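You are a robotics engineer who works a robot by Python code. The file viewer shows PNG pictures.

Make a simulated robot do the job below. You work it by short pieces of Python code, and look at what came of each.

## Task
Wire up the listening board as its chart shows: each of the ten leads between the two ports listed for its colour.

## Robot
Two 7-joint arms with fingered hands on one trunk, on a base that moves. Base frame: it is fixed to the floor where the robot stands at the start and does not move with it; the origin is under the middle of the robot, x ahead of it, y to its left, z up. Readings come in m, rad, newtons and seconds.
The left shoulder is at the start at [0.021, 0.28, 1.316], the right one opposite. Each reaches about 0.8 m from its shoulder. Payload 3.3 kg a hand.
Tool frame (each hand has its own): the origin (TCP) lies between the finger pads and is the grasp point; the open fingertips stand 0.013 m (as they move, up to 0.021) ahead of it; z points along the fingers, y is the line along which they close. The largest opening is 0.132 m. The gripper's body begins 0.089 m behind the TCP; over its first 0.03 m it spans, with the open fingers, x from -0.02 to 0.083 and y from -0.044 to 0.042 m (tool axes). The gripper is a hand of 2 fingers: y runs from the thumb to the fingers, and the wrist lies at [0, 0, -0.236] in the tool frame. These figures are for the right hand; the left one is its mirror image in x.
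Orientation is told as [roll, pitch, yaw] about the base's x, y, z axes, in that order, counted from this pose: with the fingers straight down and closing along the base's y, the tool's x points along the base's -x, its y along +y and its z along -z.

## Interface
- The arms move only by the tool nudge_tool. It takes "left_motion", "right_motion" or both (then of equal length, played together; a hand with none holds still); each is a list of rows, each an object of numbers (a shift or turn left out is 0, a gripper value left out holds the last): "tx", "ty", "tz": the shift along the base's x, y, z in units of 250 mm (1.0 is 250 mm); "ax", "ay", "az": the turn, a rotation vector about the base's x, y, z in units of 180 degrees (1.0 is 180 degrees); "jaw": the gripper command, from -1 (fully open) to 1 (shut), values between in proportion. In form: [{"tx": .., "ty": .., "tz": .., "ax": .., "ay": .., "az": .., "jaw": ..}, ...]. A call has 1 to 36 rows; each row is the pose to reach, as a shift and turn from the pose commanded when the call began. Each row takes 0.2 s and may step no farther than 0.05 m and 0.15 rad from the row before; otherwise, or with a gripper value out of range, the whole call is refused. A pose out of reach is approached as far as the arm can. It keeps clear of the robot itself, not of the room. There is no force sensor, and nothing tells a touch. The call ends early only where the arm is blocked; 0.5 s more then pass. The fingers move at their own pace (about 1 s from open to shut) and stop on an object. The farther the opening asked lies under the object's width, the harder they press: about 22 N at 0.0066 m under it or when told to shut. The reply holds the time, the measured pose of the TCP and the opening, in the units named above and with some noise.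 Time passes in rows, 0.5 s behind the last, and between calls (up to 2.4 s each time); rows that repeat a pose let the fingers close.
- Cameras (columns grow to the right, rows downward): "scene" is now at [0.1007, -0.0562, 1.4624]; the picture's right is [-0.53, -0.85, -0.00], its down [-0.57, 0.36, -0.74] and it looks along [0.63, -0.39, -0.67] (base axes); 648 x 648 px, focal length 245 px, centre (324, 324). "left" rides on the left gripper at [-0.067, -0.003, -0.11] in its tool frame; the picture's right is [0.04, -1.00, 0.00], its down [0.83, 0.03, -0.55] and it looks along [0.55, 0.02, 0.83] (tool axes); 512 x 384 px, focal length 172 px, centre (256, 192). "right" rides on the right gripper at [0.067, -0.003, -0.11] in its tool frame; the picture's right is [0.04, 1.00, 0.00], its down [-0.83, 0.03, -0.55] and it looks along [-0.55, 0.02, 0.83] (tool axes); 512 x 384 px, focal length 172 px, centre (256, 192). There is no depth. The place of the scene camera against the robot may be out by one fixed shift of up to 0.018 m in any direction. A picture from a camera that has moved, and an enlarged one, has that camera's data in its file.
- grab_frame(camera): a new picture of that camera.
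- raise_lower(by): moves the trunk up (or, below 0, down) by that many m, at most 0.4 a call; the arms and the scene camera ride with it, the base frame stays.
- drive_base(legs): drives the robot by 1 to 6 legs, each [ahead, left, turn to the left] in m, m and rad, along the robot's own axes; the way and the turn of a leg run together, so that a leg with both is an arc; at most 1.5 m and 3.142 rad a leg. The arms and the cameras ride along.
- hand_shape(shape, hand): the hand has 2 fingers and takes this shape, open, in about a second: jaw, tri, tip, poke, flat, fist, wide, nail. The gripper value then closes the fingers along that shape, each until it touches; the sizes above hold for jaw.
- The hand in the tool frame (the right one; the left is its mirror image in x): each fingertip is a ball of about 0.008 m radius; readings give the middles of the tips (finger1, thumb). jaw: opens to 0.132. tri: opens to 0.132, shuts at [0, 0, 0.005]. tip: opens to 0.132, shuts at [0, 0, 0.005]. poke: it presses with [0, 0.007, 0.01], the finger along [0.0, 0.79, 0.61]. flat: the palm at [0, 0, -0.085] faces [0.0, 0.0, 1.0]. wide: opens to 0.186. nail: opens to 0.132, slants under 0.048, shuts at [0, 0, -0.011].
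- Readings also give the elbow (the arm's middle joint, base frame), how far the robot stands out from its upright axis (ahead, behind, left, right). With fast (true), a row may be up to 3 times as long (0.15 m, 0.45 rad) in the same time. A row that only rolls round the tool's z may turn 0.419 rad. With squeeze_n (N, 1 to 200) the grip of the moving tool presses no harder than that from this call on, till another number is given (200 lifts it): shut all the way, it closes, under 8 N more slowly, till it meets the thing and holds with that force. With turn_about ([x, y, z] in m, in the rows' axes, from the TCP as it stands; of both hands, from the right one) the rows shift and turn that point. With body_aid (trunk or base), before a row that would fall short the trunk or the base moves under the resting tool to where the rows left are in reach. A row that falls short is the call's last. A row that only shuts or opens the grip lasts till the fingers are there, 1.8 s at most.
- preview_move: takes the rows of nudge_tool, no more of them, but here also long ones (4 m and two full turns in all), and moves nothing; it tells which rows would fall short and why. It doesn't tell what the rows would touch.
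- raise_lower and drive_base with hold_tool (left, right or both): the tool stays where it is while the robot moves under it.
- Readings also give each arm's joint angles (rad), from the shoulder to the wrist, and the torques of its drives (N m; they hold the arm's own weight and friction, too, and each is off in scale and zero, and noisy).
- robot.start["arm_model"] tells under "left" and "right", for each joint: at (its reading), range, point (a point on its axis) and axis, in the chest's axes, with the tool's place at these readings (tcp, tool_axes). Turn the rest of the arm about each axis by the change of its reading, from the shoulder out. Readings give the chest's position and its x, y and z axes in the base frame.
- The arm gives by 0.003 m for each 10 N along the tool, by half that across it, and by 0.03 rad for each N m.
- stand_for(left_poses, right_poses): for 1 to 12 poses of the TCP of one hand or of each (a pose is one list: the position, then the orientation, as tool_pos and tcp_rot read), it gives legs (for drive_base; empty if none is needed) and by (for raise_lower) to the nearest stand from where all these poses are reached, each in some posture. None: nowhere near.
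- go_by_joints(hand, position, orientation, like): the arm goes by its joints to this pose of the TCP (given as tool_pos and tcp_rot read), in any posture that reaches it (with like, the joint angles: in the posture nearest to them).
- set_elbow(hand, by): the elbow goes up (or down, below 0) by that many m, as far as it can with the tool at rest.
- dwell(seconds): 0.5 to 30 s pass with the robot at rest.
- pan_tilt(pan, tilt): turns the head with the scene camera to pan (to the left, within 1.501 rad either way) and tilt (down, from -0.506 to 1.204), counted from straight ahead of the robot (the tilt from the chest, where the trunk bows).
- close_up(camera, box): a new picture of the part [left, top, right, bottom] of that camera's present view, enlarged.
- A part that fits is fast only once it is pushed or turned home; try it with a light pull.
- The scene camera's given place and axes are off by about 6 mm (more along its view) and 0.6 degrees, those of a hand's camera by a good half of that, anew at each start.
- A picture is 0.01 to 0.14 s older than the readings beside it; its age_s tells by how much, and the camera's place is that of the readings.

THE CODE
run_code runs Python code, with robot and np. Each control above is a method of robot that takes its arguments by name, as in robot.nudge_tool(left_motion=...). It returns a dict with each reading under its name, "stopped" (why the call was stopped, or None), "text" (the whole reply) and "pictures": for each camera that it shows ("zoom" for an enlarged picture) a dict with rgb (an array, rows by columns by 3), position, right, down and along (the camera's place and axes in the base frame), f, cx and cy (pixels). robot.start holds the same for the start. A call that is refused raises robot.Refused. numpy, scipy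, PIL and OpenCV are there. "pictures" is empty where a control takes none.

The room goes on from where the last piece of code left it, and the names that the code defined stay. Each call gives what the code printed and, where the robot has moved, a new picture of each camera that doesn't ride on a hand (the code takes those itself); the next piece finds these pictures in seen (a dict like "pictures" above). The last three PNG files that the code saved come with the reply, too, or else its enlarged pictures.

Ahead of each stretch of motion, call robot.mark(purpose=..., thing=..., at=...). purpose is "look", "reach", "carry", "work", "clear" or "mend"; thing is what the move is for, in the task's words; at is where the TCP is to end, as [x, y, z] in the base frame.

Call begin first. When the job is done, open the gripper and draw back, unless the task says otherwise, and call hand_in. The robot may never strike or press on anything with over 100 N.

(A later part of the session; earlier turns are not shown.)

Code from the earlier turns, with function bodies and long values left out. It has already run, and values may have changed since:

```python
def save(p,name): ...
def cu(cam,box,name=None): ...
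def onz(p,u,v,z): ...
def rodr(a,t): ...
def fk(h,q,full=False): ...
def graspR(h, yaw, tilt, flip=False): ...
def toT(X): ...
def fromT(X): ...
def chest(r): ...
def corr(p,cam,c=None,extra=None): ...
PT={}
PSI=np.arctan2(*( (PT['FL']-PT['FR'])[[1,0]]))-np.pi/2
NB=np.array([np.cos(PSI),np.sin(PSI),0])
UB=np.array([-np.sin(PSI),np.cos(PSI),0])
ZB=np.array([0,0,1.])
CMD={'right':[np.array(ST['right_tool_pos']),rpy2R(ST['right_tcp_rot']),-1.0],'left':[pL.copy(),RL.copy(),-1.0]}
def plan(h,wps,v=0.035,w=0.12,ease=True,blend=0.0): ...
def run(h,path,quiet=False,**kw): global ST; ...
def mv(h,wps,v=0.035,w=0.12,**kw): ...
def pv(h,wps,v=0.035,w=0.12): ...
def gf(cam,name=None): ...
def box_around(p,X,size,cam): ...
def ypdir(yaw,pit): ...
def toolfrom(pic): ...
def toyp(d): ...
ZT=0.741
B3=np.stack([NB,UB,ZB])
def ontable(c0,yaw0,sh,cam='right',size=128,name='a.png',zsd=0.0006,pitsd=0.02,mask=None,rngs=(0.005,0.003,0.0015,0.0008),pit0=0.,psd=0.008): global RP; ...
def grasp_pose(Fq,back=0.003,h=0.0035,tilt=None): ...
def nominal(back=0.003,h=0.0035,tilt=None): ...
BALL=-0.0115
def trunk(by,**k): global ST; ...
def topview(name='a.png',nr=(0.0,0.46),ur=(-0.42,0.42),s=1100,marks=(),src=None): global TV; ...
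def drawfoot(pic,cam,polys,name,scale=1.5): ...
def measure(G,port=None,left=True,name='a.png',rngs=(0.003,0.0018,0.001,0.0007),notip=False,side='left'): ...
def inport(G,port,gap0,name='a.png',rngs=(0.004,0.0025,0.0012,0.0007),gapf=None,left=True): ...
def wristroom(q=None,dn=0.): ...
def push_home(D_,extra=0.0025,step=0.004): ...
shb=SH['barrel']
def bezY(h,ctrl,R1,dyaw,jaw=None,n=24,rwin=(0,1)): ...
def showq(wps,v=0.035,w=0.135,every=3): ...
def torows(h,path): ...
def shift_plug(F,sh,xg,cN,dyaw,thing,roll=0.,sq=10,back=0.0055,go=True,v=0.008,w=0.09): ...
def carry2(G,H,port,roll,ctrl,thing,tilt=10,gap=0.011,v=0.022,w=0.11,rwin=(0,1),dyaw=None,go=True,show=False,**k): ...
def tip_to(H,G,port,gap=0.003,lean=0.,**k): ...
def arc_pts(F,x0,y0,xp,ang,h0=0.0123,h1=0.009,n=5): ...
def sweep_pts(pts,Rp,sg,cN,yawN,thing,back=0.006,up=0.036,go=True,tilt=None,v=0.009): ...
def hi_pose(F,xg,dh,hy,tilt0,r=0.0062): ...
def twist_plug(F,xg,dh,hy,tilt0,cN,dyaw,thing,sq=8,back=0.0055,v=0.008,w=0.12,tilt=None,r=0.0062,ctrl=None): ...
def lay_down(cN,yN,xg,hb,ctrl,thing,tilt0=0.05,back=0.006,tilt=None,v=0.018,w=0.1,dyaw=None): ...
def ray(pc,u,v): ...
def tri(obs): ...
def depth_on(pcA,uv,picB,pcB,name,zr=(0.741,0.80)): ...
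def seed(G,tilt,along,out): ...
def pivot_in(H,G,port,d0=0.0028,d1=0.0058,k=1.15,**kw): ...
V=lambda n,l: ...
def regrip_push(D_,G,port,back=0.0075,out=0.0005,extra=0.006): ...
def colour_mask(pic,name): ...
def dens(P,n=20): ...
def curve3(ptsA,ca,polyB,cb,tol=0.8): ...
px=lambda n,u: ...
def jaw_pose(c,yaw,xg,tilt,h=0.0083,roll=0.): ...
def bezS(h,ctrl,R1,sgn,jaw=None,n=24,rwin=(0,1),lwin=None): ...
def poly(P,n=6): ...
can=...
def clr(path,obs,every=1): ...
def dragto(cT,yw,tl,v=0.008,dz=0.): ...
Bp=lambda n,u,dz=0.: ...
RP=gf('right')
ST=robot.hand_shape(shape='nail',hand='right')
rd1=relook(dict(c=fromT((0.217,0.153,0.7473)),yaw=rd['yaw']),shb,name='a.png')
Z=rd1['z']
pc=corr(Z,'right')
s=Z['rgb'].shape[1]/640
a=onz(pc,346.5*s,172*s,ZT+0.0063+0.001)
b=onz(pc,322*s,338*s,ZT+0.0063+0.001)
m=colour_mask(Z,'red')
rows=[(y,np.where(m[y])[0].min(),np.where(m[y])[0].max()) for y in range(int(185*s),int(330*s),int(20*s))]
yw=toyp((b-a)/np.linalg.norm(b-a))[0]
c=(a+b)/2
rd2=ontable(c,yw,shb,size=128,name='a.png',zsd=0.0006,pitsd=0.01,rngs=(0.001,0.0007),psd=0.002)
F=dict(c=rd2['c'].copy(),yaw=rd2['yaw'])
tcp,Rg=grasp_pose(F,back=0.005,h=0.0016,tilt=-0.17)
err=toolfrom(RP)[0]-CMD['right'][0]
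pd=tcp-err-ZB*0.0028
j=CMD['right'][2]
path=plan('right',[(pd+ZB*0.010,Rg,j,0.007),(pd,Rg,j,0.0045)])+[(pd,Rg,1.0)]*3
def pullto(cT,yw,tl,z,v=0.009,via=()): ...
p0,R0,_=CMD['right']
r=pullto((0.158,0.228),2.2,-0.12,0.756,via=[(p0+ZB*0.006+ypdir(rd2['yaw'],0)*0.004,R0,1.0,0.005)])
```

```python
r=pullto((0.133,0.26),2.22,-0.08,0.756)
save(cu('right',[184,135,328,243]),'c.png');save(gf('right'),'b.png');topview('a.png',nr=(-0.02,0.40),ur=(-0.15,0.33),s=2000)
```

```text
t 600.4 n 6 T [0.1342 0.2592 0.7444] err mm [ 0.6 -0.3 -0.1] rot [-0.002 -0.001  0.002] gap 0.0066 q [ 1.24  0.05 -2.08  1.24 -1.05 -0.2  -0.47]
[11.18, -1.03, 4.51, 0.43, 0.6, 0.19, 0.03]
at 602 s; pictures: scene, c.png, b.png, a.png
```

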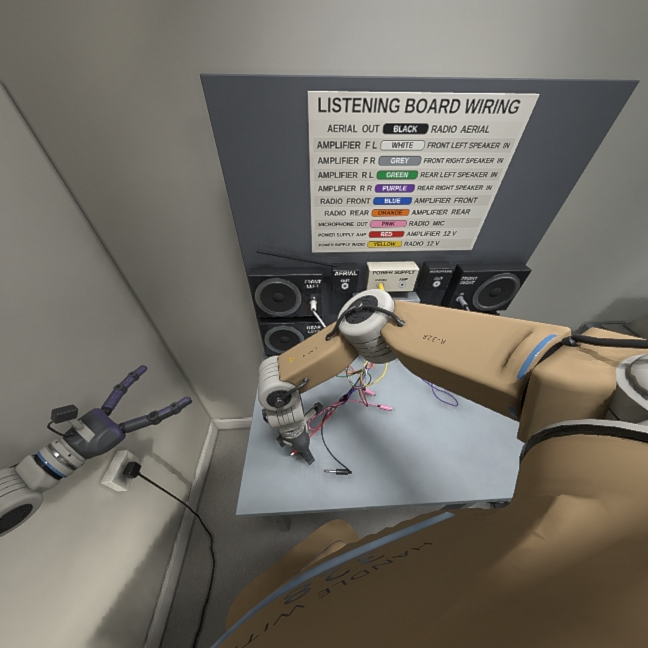

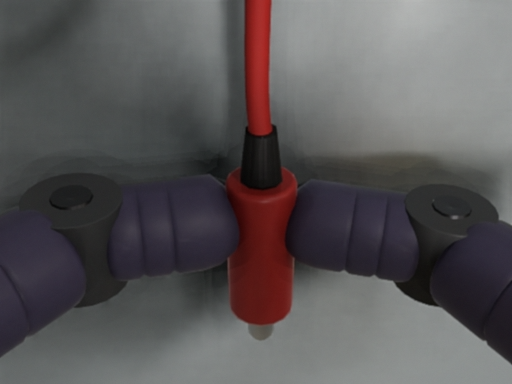

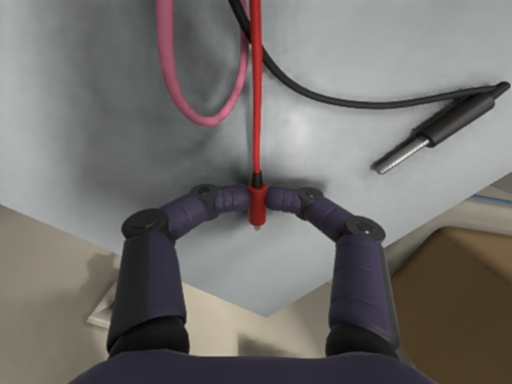

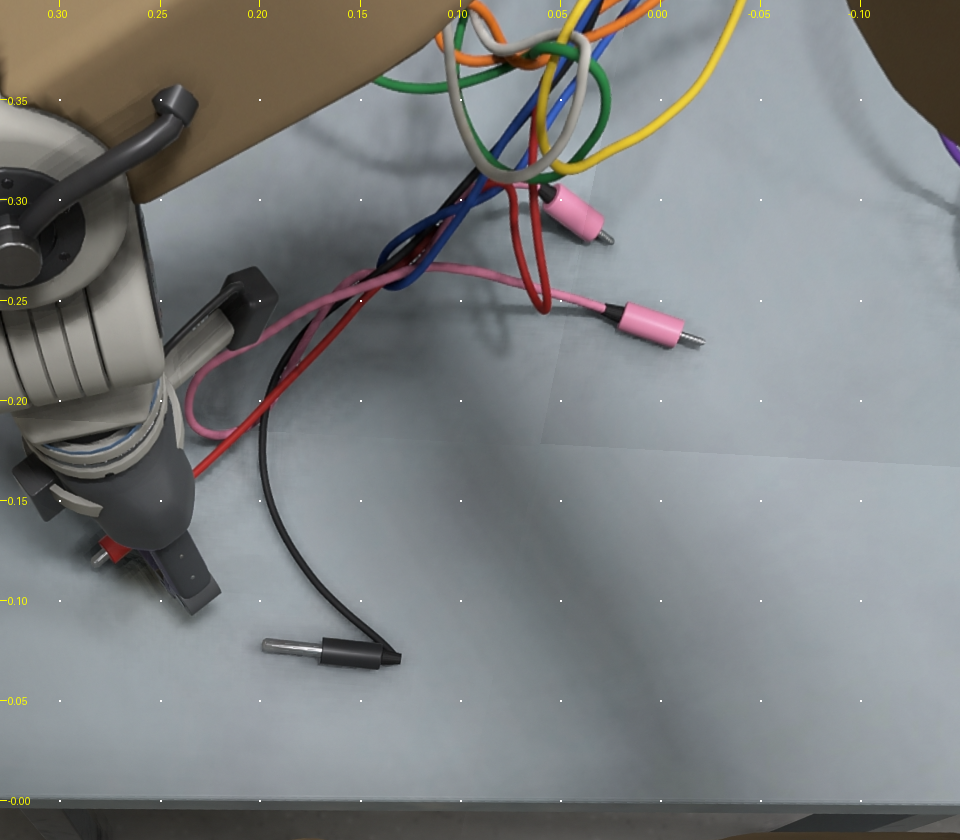

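```python
Zs=cu('scene',box_around(corr(gf('scene'),'scene'),fromT((0.265,0.08,0.79)),54,'scene'));save(Zs,'a.png')
Zl=cu('left',box_around(corr(gf('left'),'left'),fromT((0.29,0.07,0.82)),86,'left'));save(Zl,'b.png')
H=measure(dict(sh=shb,along=0.005,out=0.002,hd=nominal(tilt=-0.1)[1],sa=0.002,so=0.001),left=False,name='c.png')
```

```text
out -0.0 along 4.1 y 0.0 tilt 0.5 yaw 2.1 inl ['37/38'] offs []
at 602 s; pictures: a.png, b.png, c.png
```

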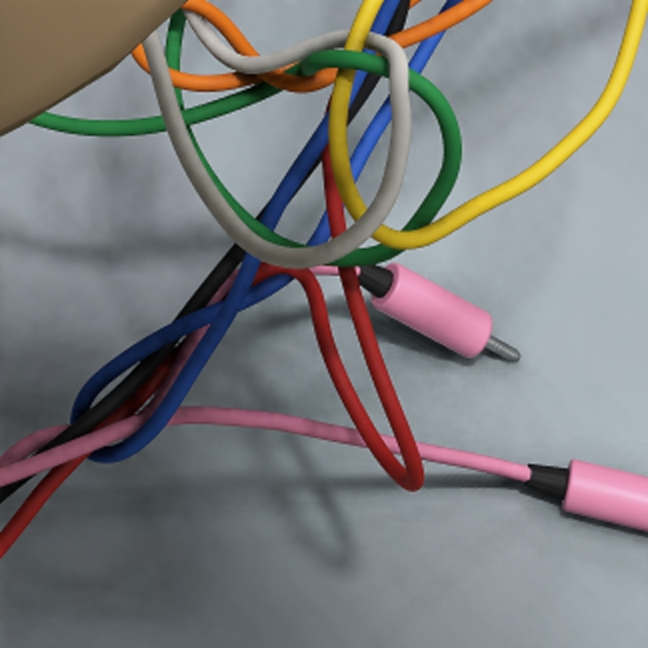

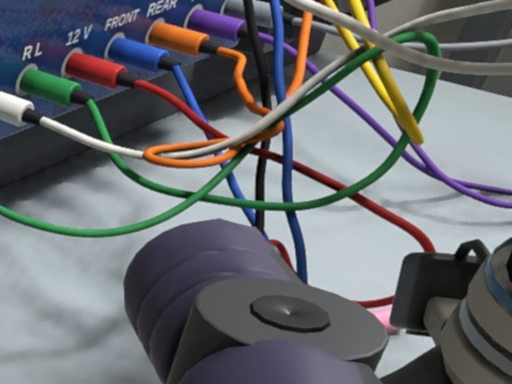

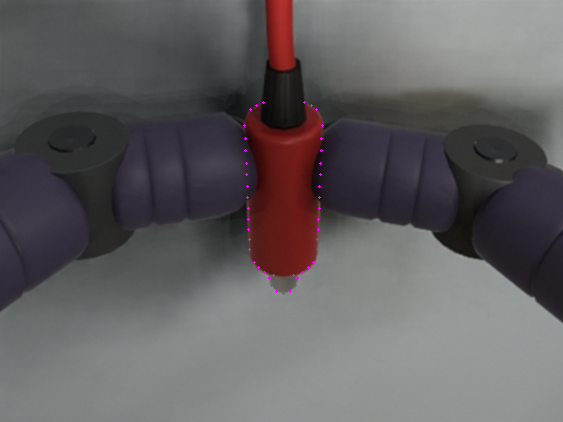

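```python
r=pullto((0.098,0.278),2.35,0.04,0.757)
save(cu('right',[184,135,328,243]),'c.png');topview('a.png',nr=(-0.02,0.40),ur=(-0.15,0.33),s=2000)
Zs=cu('scene',box_around(corr(gf('scene'),'scene'),fromT((0.255,0.09,0.79)),54,'scene'));save(Zs,'b.png')
```

```text
t 603.1 n 6 T [0.0976 0.2775 0.7453] err mm [-0.4 -0.7 -0.2] rot [-0.003 -0.    -0.001] gap 0.0071 q [ 1.23  0.08 -2.06  1.35 -0.96 -0.21 -0.56]
[10.39, -2.45, 4.88, 1.34, 0.94, 0.33, 0.08]
at 605 s; pictures: scene, c.png, a.png, b.png
```

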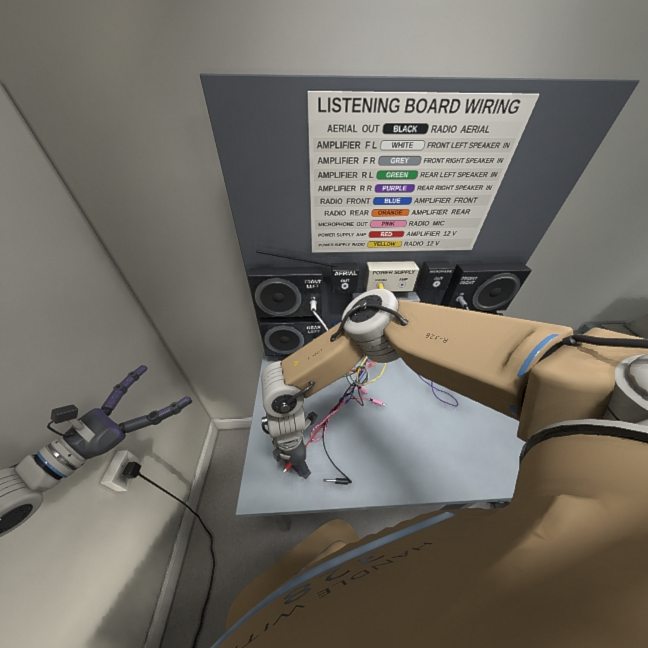

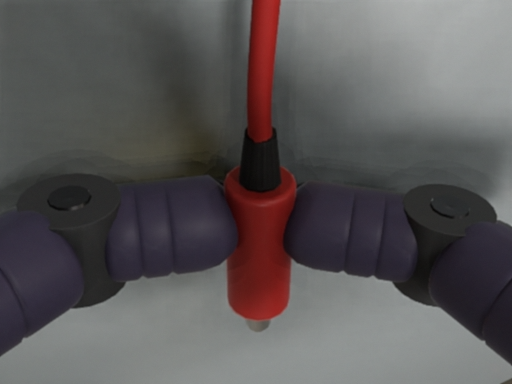

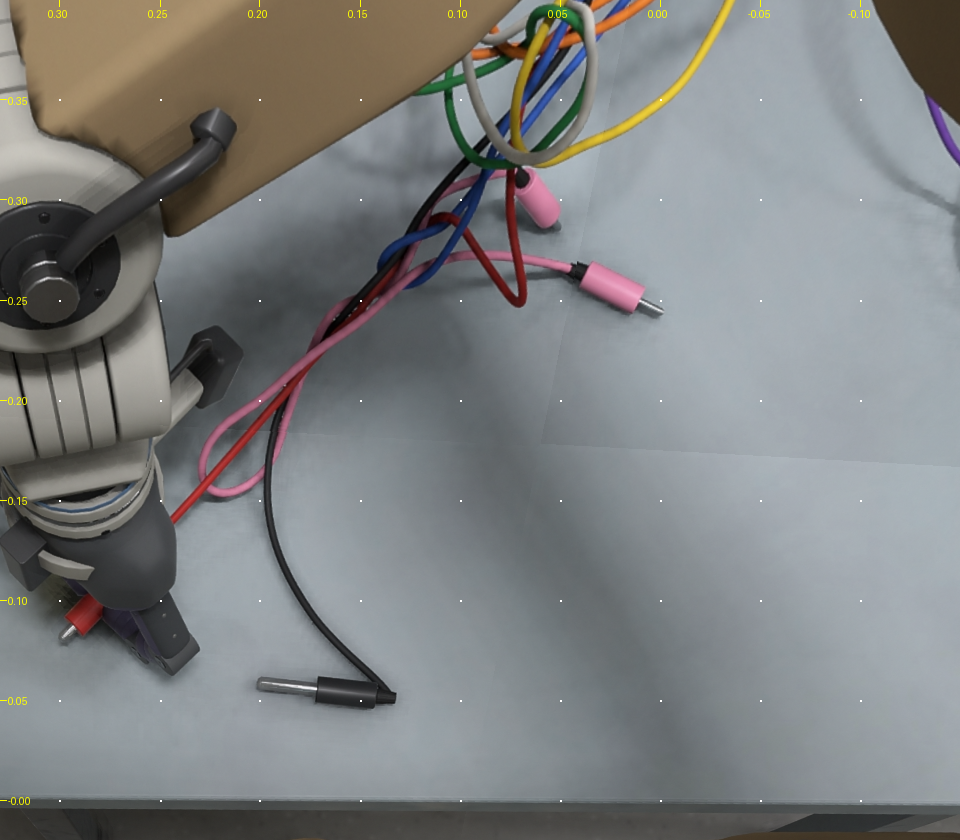

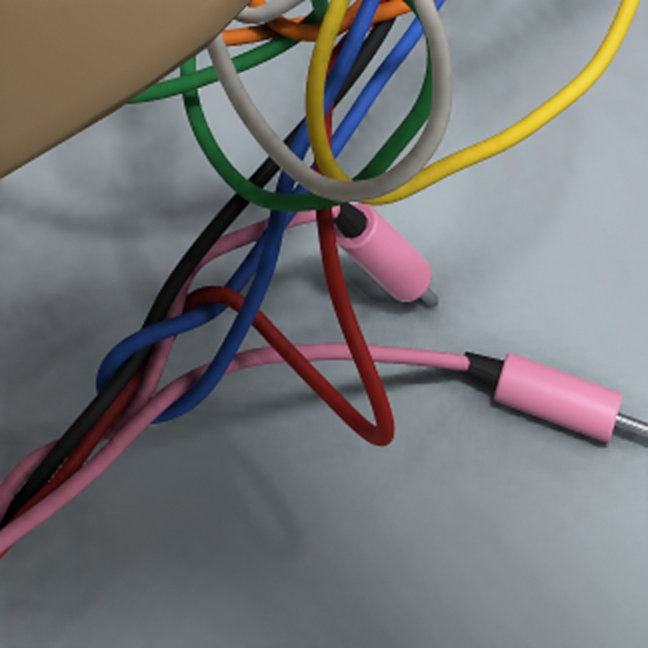

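```python
r=pullto((0.066,0.301),2.38,0.15,0.758)
save(cu('right',[184,135,328,243]),'c.png');topview('a.png',nr=(-0.02,0.40),ur=(-0.15,0.35),s=2000)
Zs=cu('scene',box_around(corr(gf('scene'),'scene'),fromT((0.255,0.09,0.79)),54,'scene'));save(Zs,'b.png')
```

```text
t 606.6 n 6 T [0.0653 0.3027 0.7464] err mm [ 0.7  0.2 -0.2] rot [0.002 0.001 0.003] gap 0.0071 q [ 1.2   0.08 -2.03  1.37 -0.89 -0.19 -0.61]
[10.56, -1.48, 4.85, 1.7, 0.92, 0.17, 0.04]
at 607 s; pictures: scene, c.png, a.png, b.png
```

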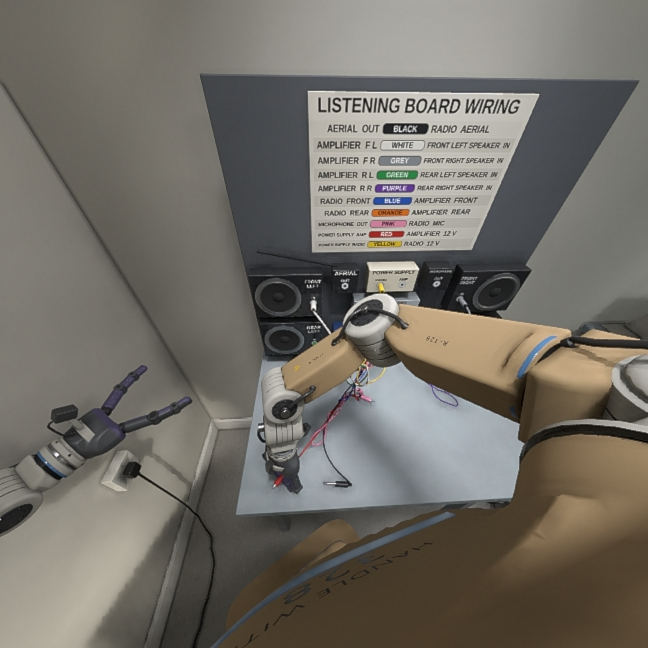

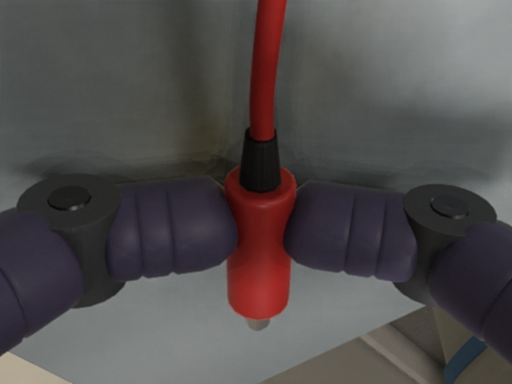

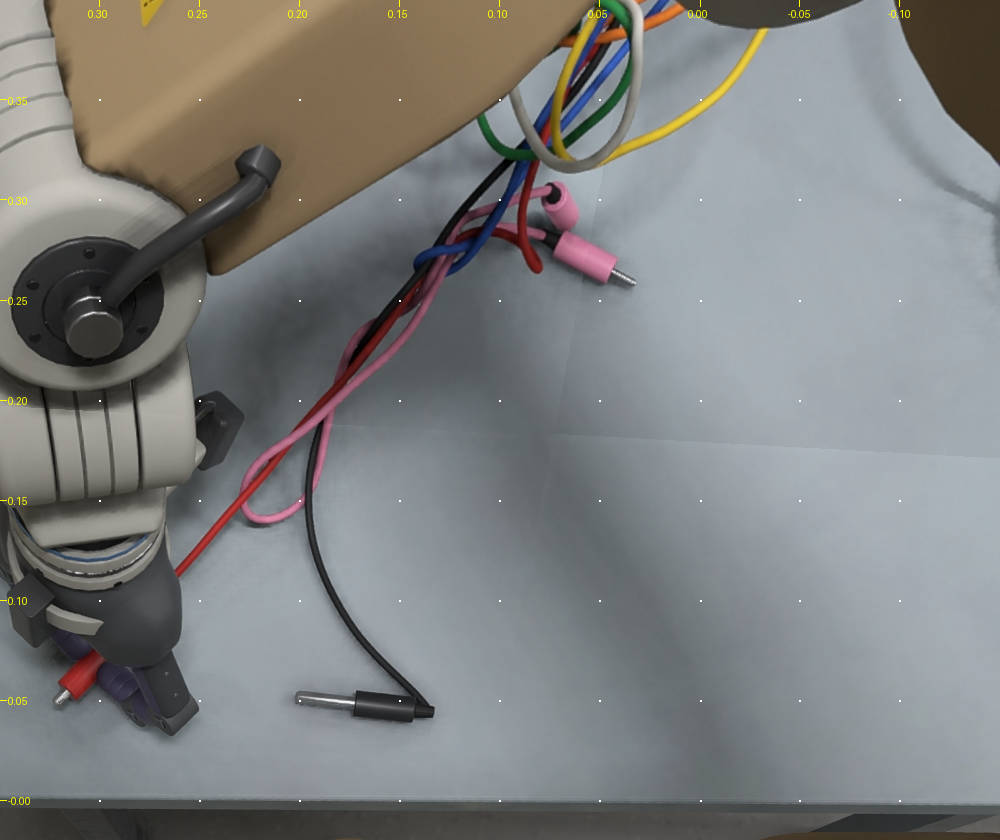

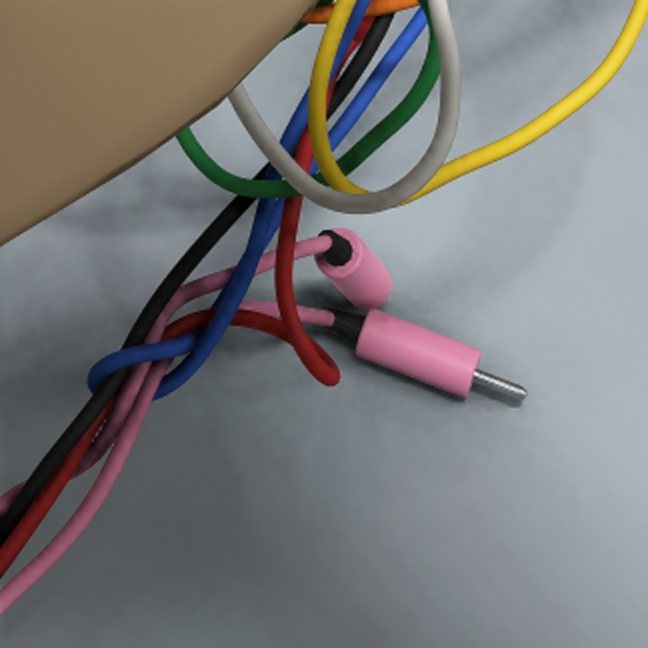

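```python
G=dict(sh=shb,along=0.004,out=0.0005,hd=nominal(tilt=0.02)[1],sa=0.0015,so=0.001)
H=measure(G,left=False,name='c.png')
base=gf('left');Z=cu('left',box_around(corr(base,'left'),PT['psamp'],90,'left'));pc=corr(Z,'left')
polys=[[PT['psamp']+UB*a+ZB*b for a in (0.2,-0.25)] for b in (0.03,0.04,0.05)]+[[PT['psamp']+UB*a+ZB*0.04+NB*b for b in (0,0.02,0.04,0.06)] for a in (0.1,)]
drawfoot(Z,'left',polys,'a.png')
```

```text
out -0.9 along 3.4 y 0.2 tilt 5.1 yaw 1.6 inl ['26/27'] offs []
at 607 s; pictures: c.png, a.png
```

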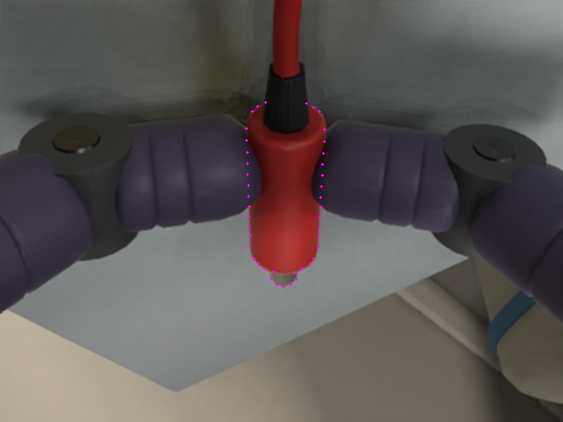

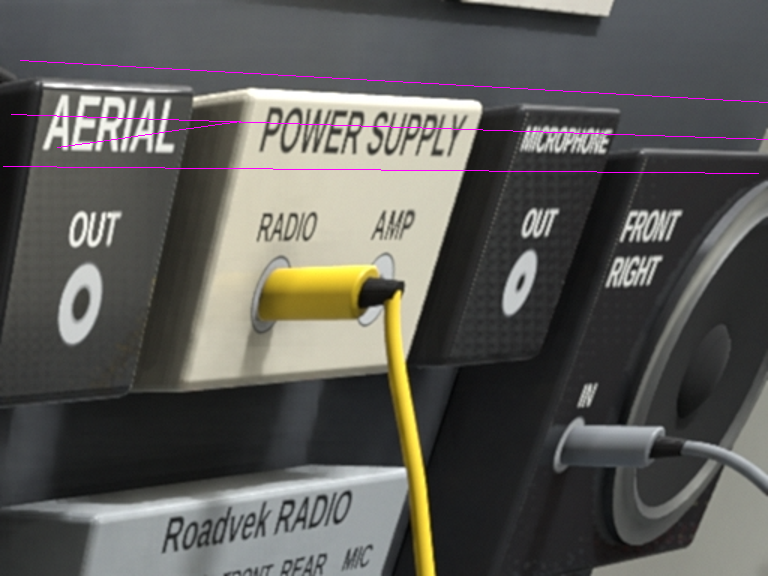

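```python
R1=rodr(ypdir(PSI+1.0,0),0.0)@graspR('right',PSI+1.0,0.15)
e1=fromT((0.125,-0.085,0.795))
wps=bezY('right',[fromT((0.105,0.25,0.775)),fromT((0.075,0.12,0.795)),fromT((0.06,-0.02,0.795)),e1],R1,1.0-2.38,jaw=1.0,rwin=(0.2,1.0))
showq(wps,0.025,0.11,every=3);clr(plan('right',wps,0.025,0.11),can,2);txt=pv('right',wps,v=0.025,w=0.11).split('\n')[0];print(txt)
if 'every row' in txt:
    robot.mark(purpose='carry',thing='red plug to POWER SUPPLY AMP',at=(PT['psamp']-NB*0.01).tolist())
    r=mv('right',wps,v=0.025,w=0.11);print(r['right_joint torques'])
    save(gf('right'),'b.png');topview('a.png',nr=(-0.02,0.42),ur=(-0.25,0.3),s=1800)
    H=measure(G,left=False,name='c.png')
```

```text
0 [0.071 0.293 0.751] [ 1.17  0.14 -1.96  1.39 -0.94 -0.23 -0.66] 0.0000 max n 0.139 min z 0.751
3 [0.084 0.226 0.771] [ 1.12  0.42 -1.81  1.68 -1.04 -0.38 -0.63] 0.0000 max n 0.147 min z 0.771
6 [0.083 0.154 0.783] [ 1.02  0.7  -1.72  1.95 -1.06 -0.53 -0.4 ] 0.0000 max n 0.146 min z 0.783
9 [0.081 0.083 0.79 ] [ 0.88  0.98 -1.64  2.13 -0.99 -0.63 -0.31] 0.0000 max n 0.150 min z 0.790
12 [0.085 0.011 0.794] [ 0.65  1.26 -1.51  2.21 -0.79 -0.63 -0.35] 0.0000 max n 0.154 min z 0.794
15 [ 0.105 -0.057  0.795] [ 0.43  1.47 -1.4   2.16 -0.55 -0.52 -0.32] 0.0000 max n 0.169 min z 0.795
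17 [ 0.125 -0.085  0.795] [ 0.35  1.53 -1.33  2.09 -0.5  -0.44 -0.24] 0.0000 max n 0.184 min z 0.795
133(15) 90(15) 59(15) 70(15) 72(9) 85(5) 93(5) 123(5) 150(5)
every row is in reach
t 611.0 n 18 T [ 0.1261 -0.0863  0.7947] err mm [ 0.5 -1.6 -0.3] rot [0.006 0.002 0.004] gap 0.0067 q [ 1.05  1.52 -2.04  2.1  -0.48 -0.43 -0.22]
[2.44, 5.17, 2.34, 1.71, 0.29, -0.16, 0.04]
out 0.3 along 4.1 y 0.0 tilt 0.3 yaw 1.9 inl ['39/39'] offs []
at 611 s; pictures: scene, b.png, a.png, c.png
```

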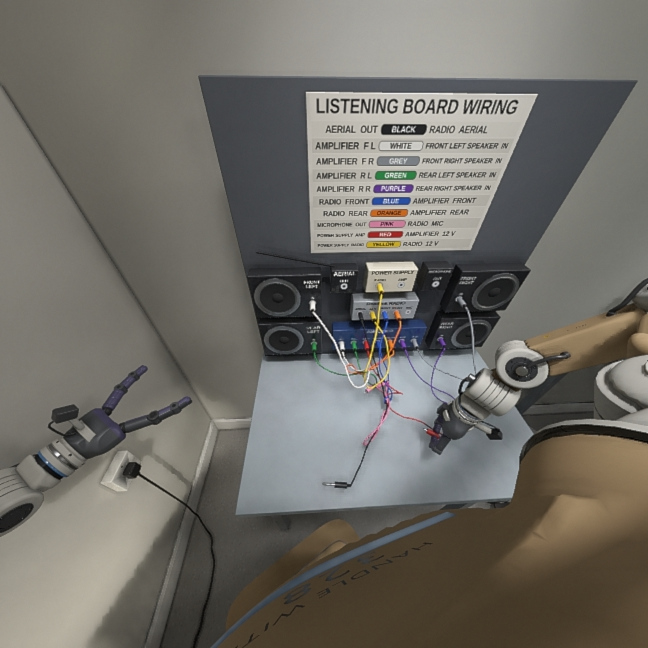

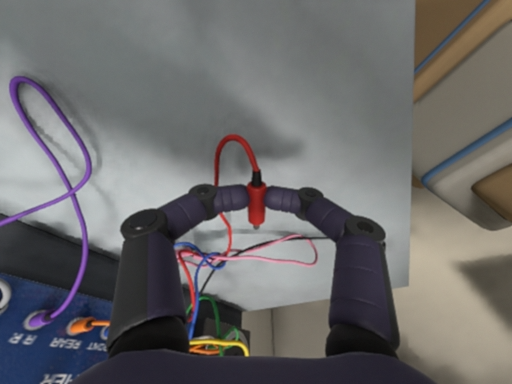

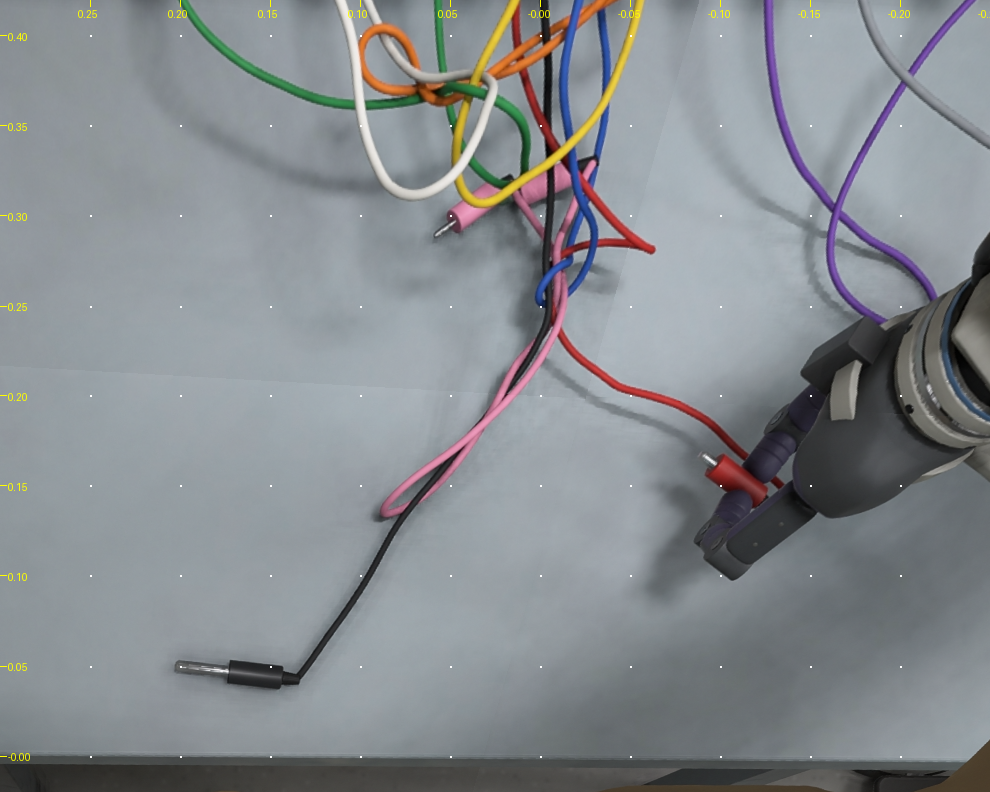

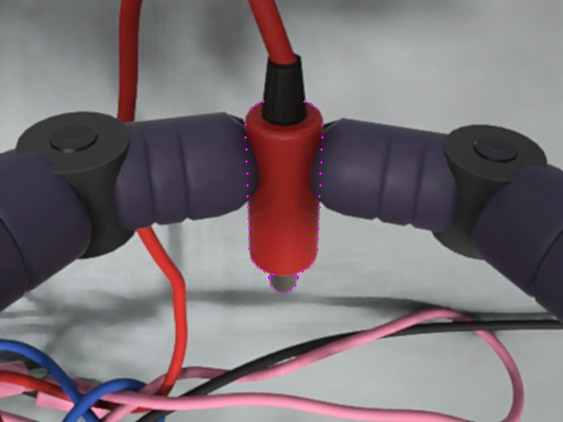

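```python
trunk(0.11)
G['along'],G['out']=H['along'],H['out']
ct=[lambda p0,pi:p0+ZB*0.06+NB*0.06-UB*0.01, lambda p0,pi:pi-NB*0.08-ZB*0.03-UB*0.03]
carry2(G,H,'psamp',0.5,ct,'red plug to POWER SUPPLY AMP',tilt=1.5,rwin=(0.0,0.85),w=0.11,show=True,go=False)
save(gf('right'),'b.png');topview('a.png',nr=(-0.02,0.42),ur=(-0.25,0.3),s=1800)
```

```text
trunk [0.1783, -0.0479, 1.3859] err [ 0.3 -0.6 -1.1] t 612.9
0 [ 0.133 -0.086  0.912] [ 0.45  1.54 -1.37  2.08 -0.56 -0.38 -0.17] 0.0000 max n 0.190 min z 0.911
3 [ 0.184 -0.083  0.953] [ 0.49  1.58 -1.17  1.96 -0.74 -0.07  0.09] 0.0000 max n 0.228 min z 0.941
6 [ 0.238 -0.071  0.987] [ 0.57  1.52 -1.    1.75 -0.93  0.14  0.25] 0.0000 max n 0.270 min z 0.966
9 [ 0.294 -0.055  1.016] [ 0.74  1.39 -0.94  1.47 -1.15  0.25  0.34] 0.0000 max n 0.328 min z 0.988
12 [ 0.351 -0.035  1.041] [ 1.07  1.22 -1.1   1.1  -1.29  0.32  0.36] 0.0000 max n 0.383 min z 1.008
14 [ 0.38  -0.024  1.053] [ 1.3   1.09 -1.33  0.84 -1.33  0.39  0.27] 0.0000 max n 0.411 min z 1.019
every row is in reach
at 613 s; pictures: scene, b.png, a.png
```

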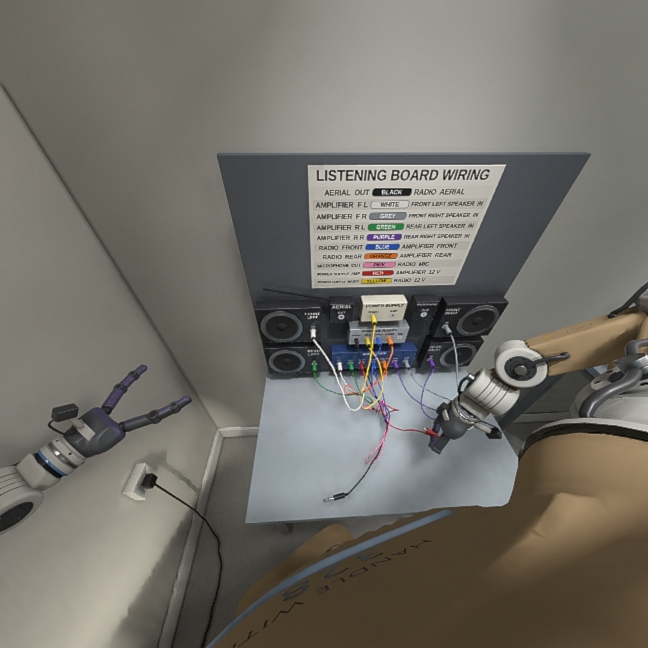

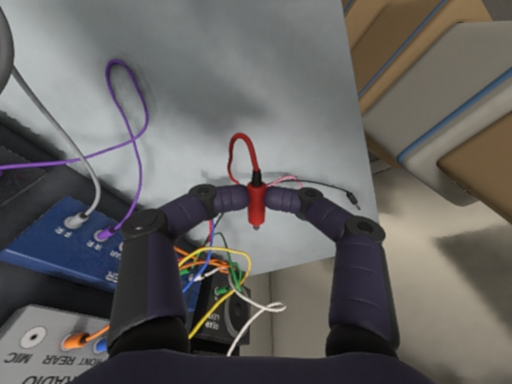

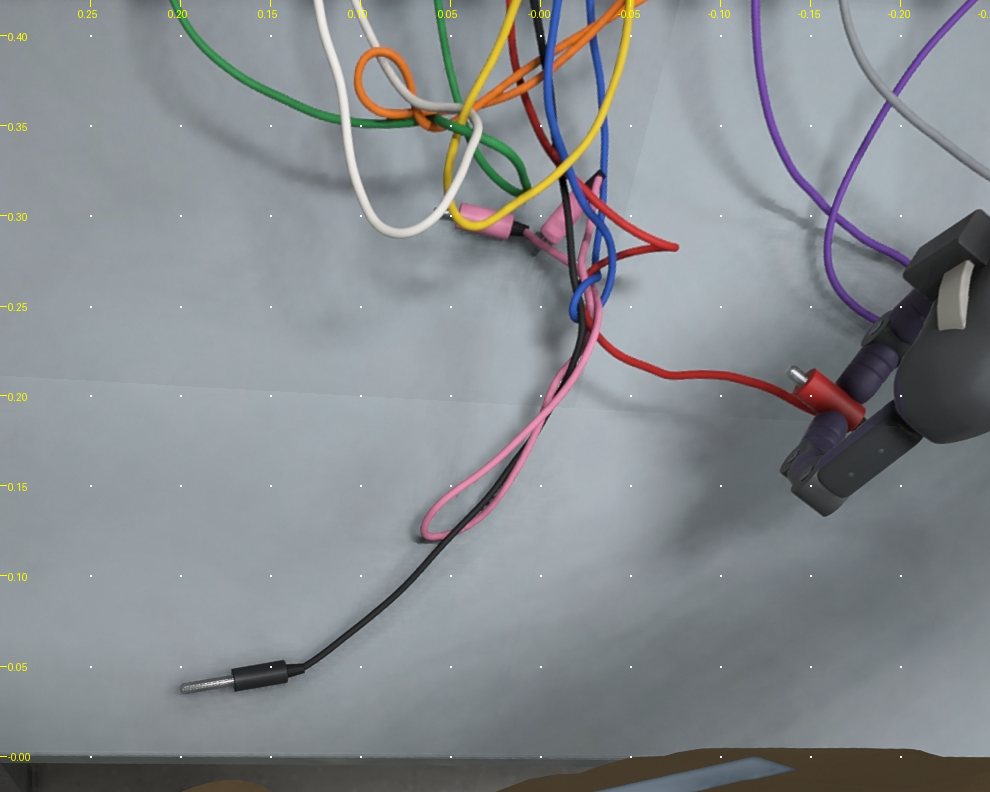

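```python
Hn=carry2(G,H,'psamp',0.5,ct,'red plug to POWER SUPPLY AMP',tilt=1.5,rwin=(0.0,0.85),w=0.11,gap=0.014)
print(ST['right_joint torques'])
save(gf('right'),'b.png');topview('c.png',nr=(-0.02,0.44),ur=(-0.25,0.3),s=1800)
```

```text
every row is in reach
t 617.5 n 15 T [ 0.3754 -0.0265  1.0505] err mm [-2.  -1.5 -2.3] rot [-0.001 -0.002 -0.003] gap 0.0063 q [ 1.19  1.12 -1.16  0.91 -1.37  0.3   0.28]
wrist room at home [-21. -11.]
out 2.3 along 5.4 y 0.2 tilt -7.6 yaw 1.4 inl ['36/40', '38/41'] offs [ 0.5 -0.3]
   ring 48 [0.4 0.6] ringL 45 [3.9 1.7] dir [-0.057  0.151] tip [-13.4  -1.3   1.2]
[10.3, 4.56, 4.44, 0.45, 0.35, 0.37, 0.05]
at 619 s; pictures: scene, a.png, b.png, c.png
```

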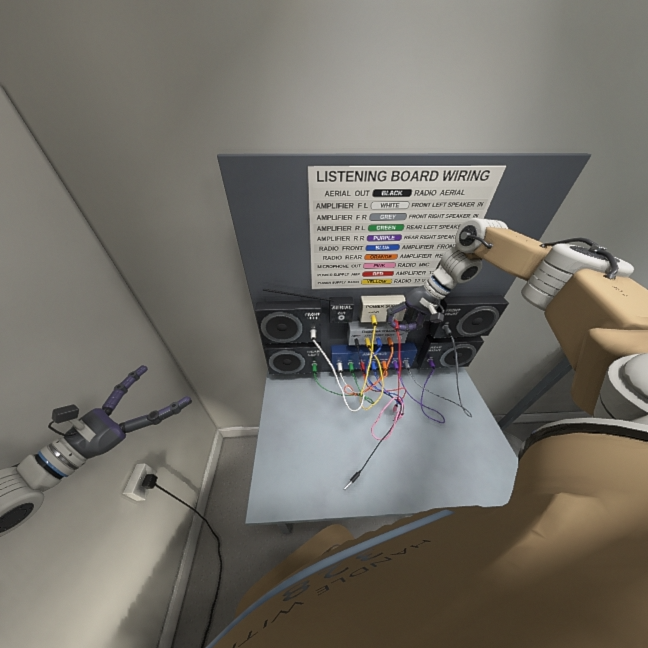

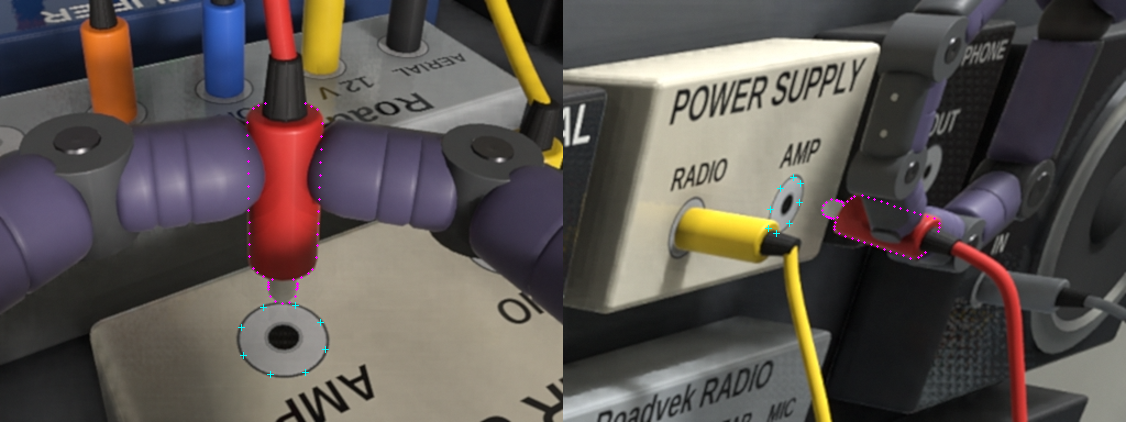

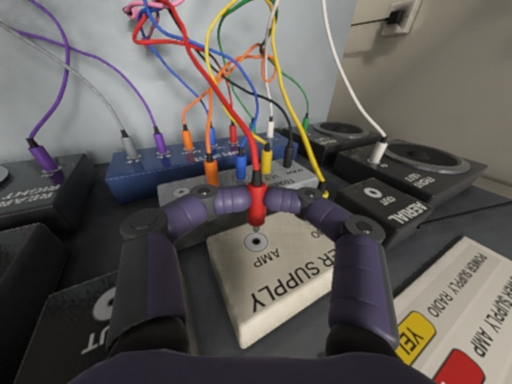

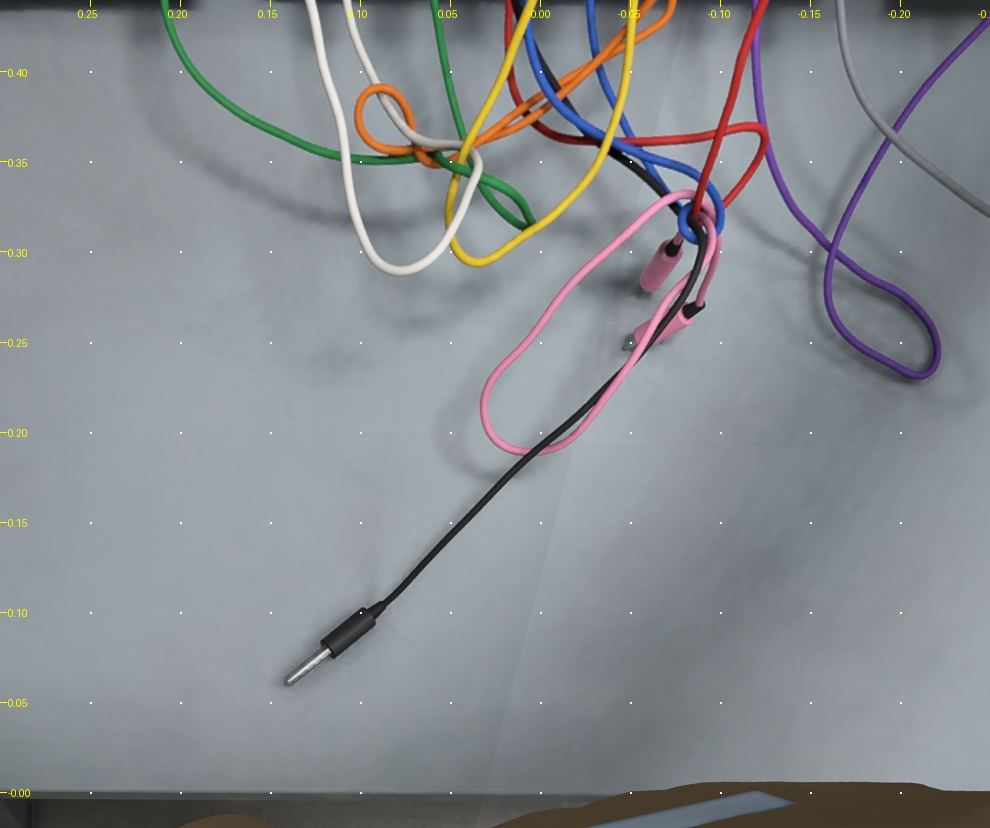

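```python
robot.mark(purpose='work',thing='red plug into POWER SUPPLY AMP',at=(PT['psamp']-NB*0.02).tolist())
H=tip_to(Hn,G,'psamp',gap=0.003,lean=0)
```

```text
t 619.9 n 4 T [ 0.3866 -0.0243  1.053 ] err mm [-1.1 -1.5  1.2] rot [0.002 0.002 0.003] gap 0.0063 q [ 1.36  1.08 -1.44  0.82 -1.31  0.45  0.3 ]
out 1.8 along 5.0 y 0.1 tilt -6.7 yaw 1.1 inl ['24/28', '35/38'] offs [ 3.3 -0.7]
   ring 26 [-0.2  1. ] ringL 18 [-1.4  1.7] dir [-0.068  0.122] tip [-2.7 -0.3  0.4]
at 620 s; pictures: scene, a.png
```

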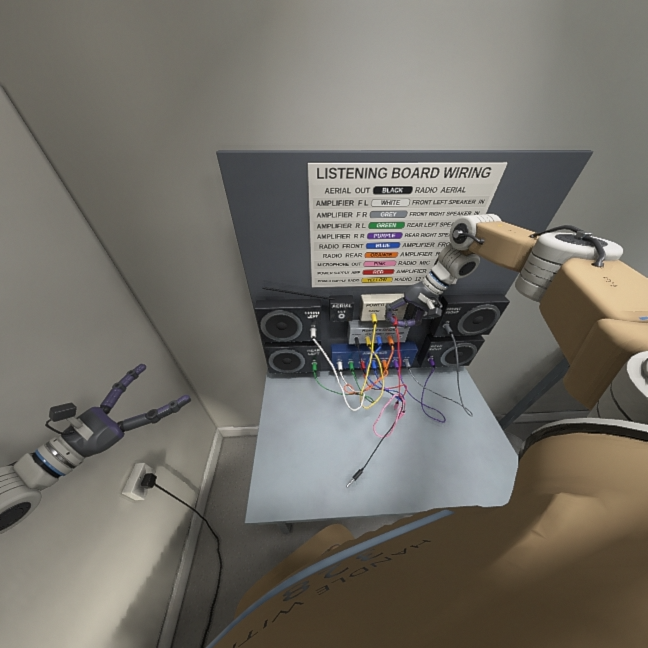

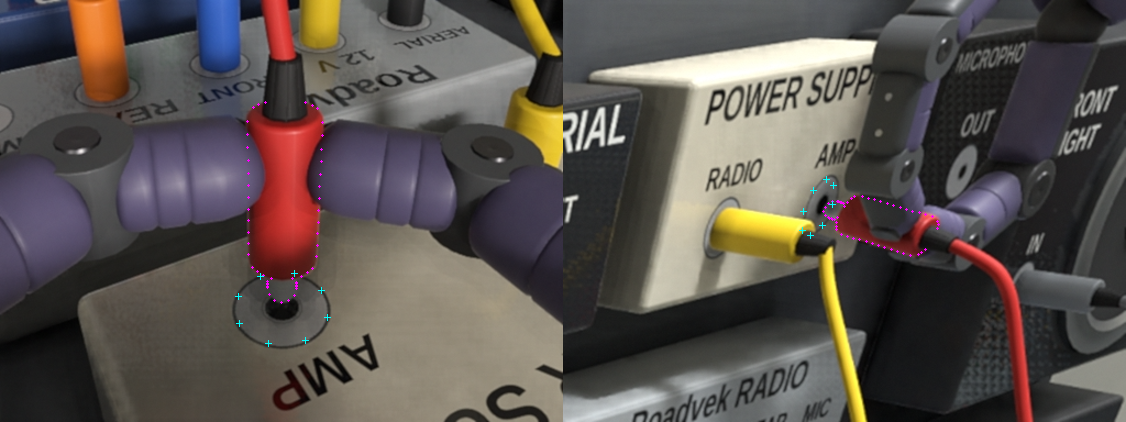

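```python
print(ST['chest position'])
H2=pivot_in(H,G,'psamp',d0=0.003,d1=0.006,k=1.1)
```

```text
[0.1802, -0.0472, 1.3823]
t 621.8 n 5 T [ 0.3934 -0.0255  1.0537] err mm [-2.4  0.1 -1.9] rot [0.005 0.003 0.004] gap 0.0059 q [ 1.44  1.02 -1.61  0.72 -1.28  0.55  0.28]
torques [13.83, 2.13, 4.97, -2.03, 2.39, -0.01, 0.03]
out 2.5 along 4.4 y 0.0 tilt -2.5 yaw 1.0 inl ['25/32', '20/20'] offs [ 2.5 -0.3]
   ring 25 [-0.3  0.3] ringL 14 [-1.9  1.4] dir [-0.034  0.053] tip [ 3.3 -0.6  1.2]
at 622 s; pictures: scene, a.png
```

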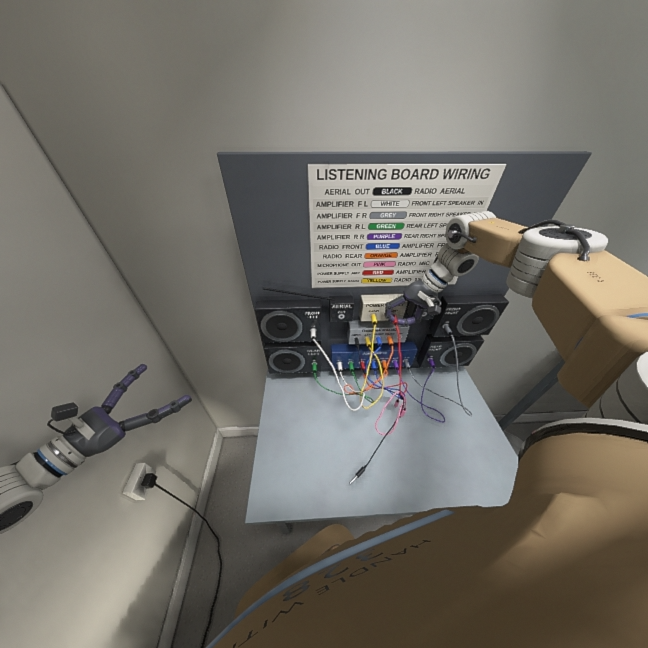

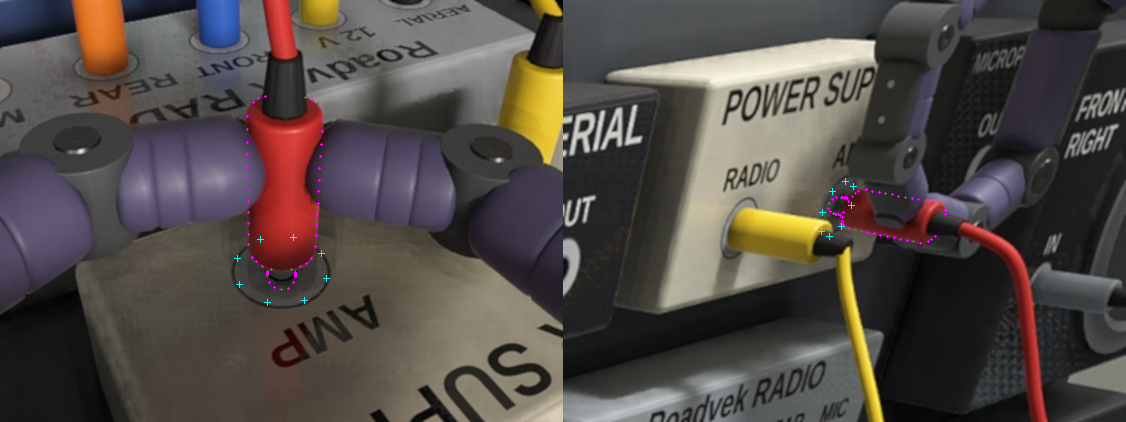

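```python
print(wristroom())
b1=gf('left');b2=gf('scene')
c,Rc=chest(ST);pp,RR,P,Ax=fk('right',np.array(ST['right_joint angles']),True);Wp=c+Rc@P[5];print(toT(Wp),toT(c+Rc@P[4]),toT(c+Rc@P[3]))
Z=cu('left',box_around(corr(b1,'left'),Wp-ZB*0.06,200,'left'));save(Z,'a.png')
Z2=cu('scene',box_around(corr(b2,'scene'),Wp-ZB*0.03,200,'scene'));save(Z2,'b.png')
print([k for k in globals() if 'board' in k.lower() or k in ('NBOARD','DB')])
```

```text
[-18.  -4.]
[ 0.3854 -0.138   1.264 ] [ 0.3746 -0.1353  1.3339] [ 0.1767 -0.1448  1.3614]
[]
at 623 s; pictures: a.png, b.png
```

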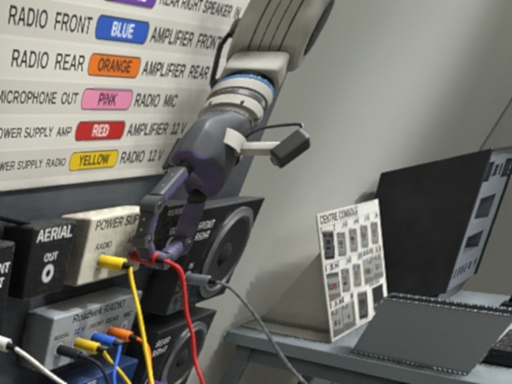

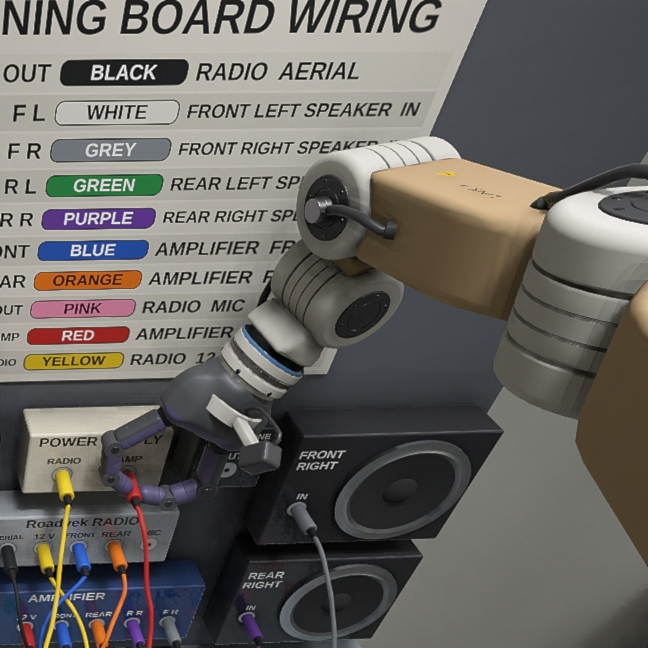

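```python
cl,cs=corr(Z,'left'),corr(Z2,'scene')
for a,b in [((100,130),(78,335)),((122,28),(91,250))]:
    X,e=tri([(cl,a),(cs,b)]);print(toT(X),e)
```

```text
[0.4607 0.0251 1.1858] [1.2, 1.2]
[0.4598 0.027  1.2628] [1.5, 1.5]
at 623 s; pictures: none, as the robot has not moved
```

```python
push_home(dict(gap=shb[3]-H2['e'][0]),extra=0.006)
D_=inport(G,'psamp',0.0,name='b.png',rngs=(0.003,0.002,0.001,0.0007))
```

```text
t 623.6 n 3 T [ 0.4026 -0.0262  1.0563] err mm [-4.9  0.4  0.7] rot [0.004 0.009 0.002] gap 0.0061 q [ 1.52  0.94 -1.85  0.59 -1.21  0.74  0.29]
torques [16.27, 0.39, 5.18, -4.5, 4.42, -0.61, 0.08]
psamp gap 0.4 mm port off [-0.   1.9] inl body 19/23 ring 27/33
   in hand: out 1.8 along 0.5 y -0.2 tilt 1.1
   side: psamp gap 2.6 mm port off [2.  0.9] inl body 17/23 ring 14/17
at 624 s; pictures: scene, b.png
```

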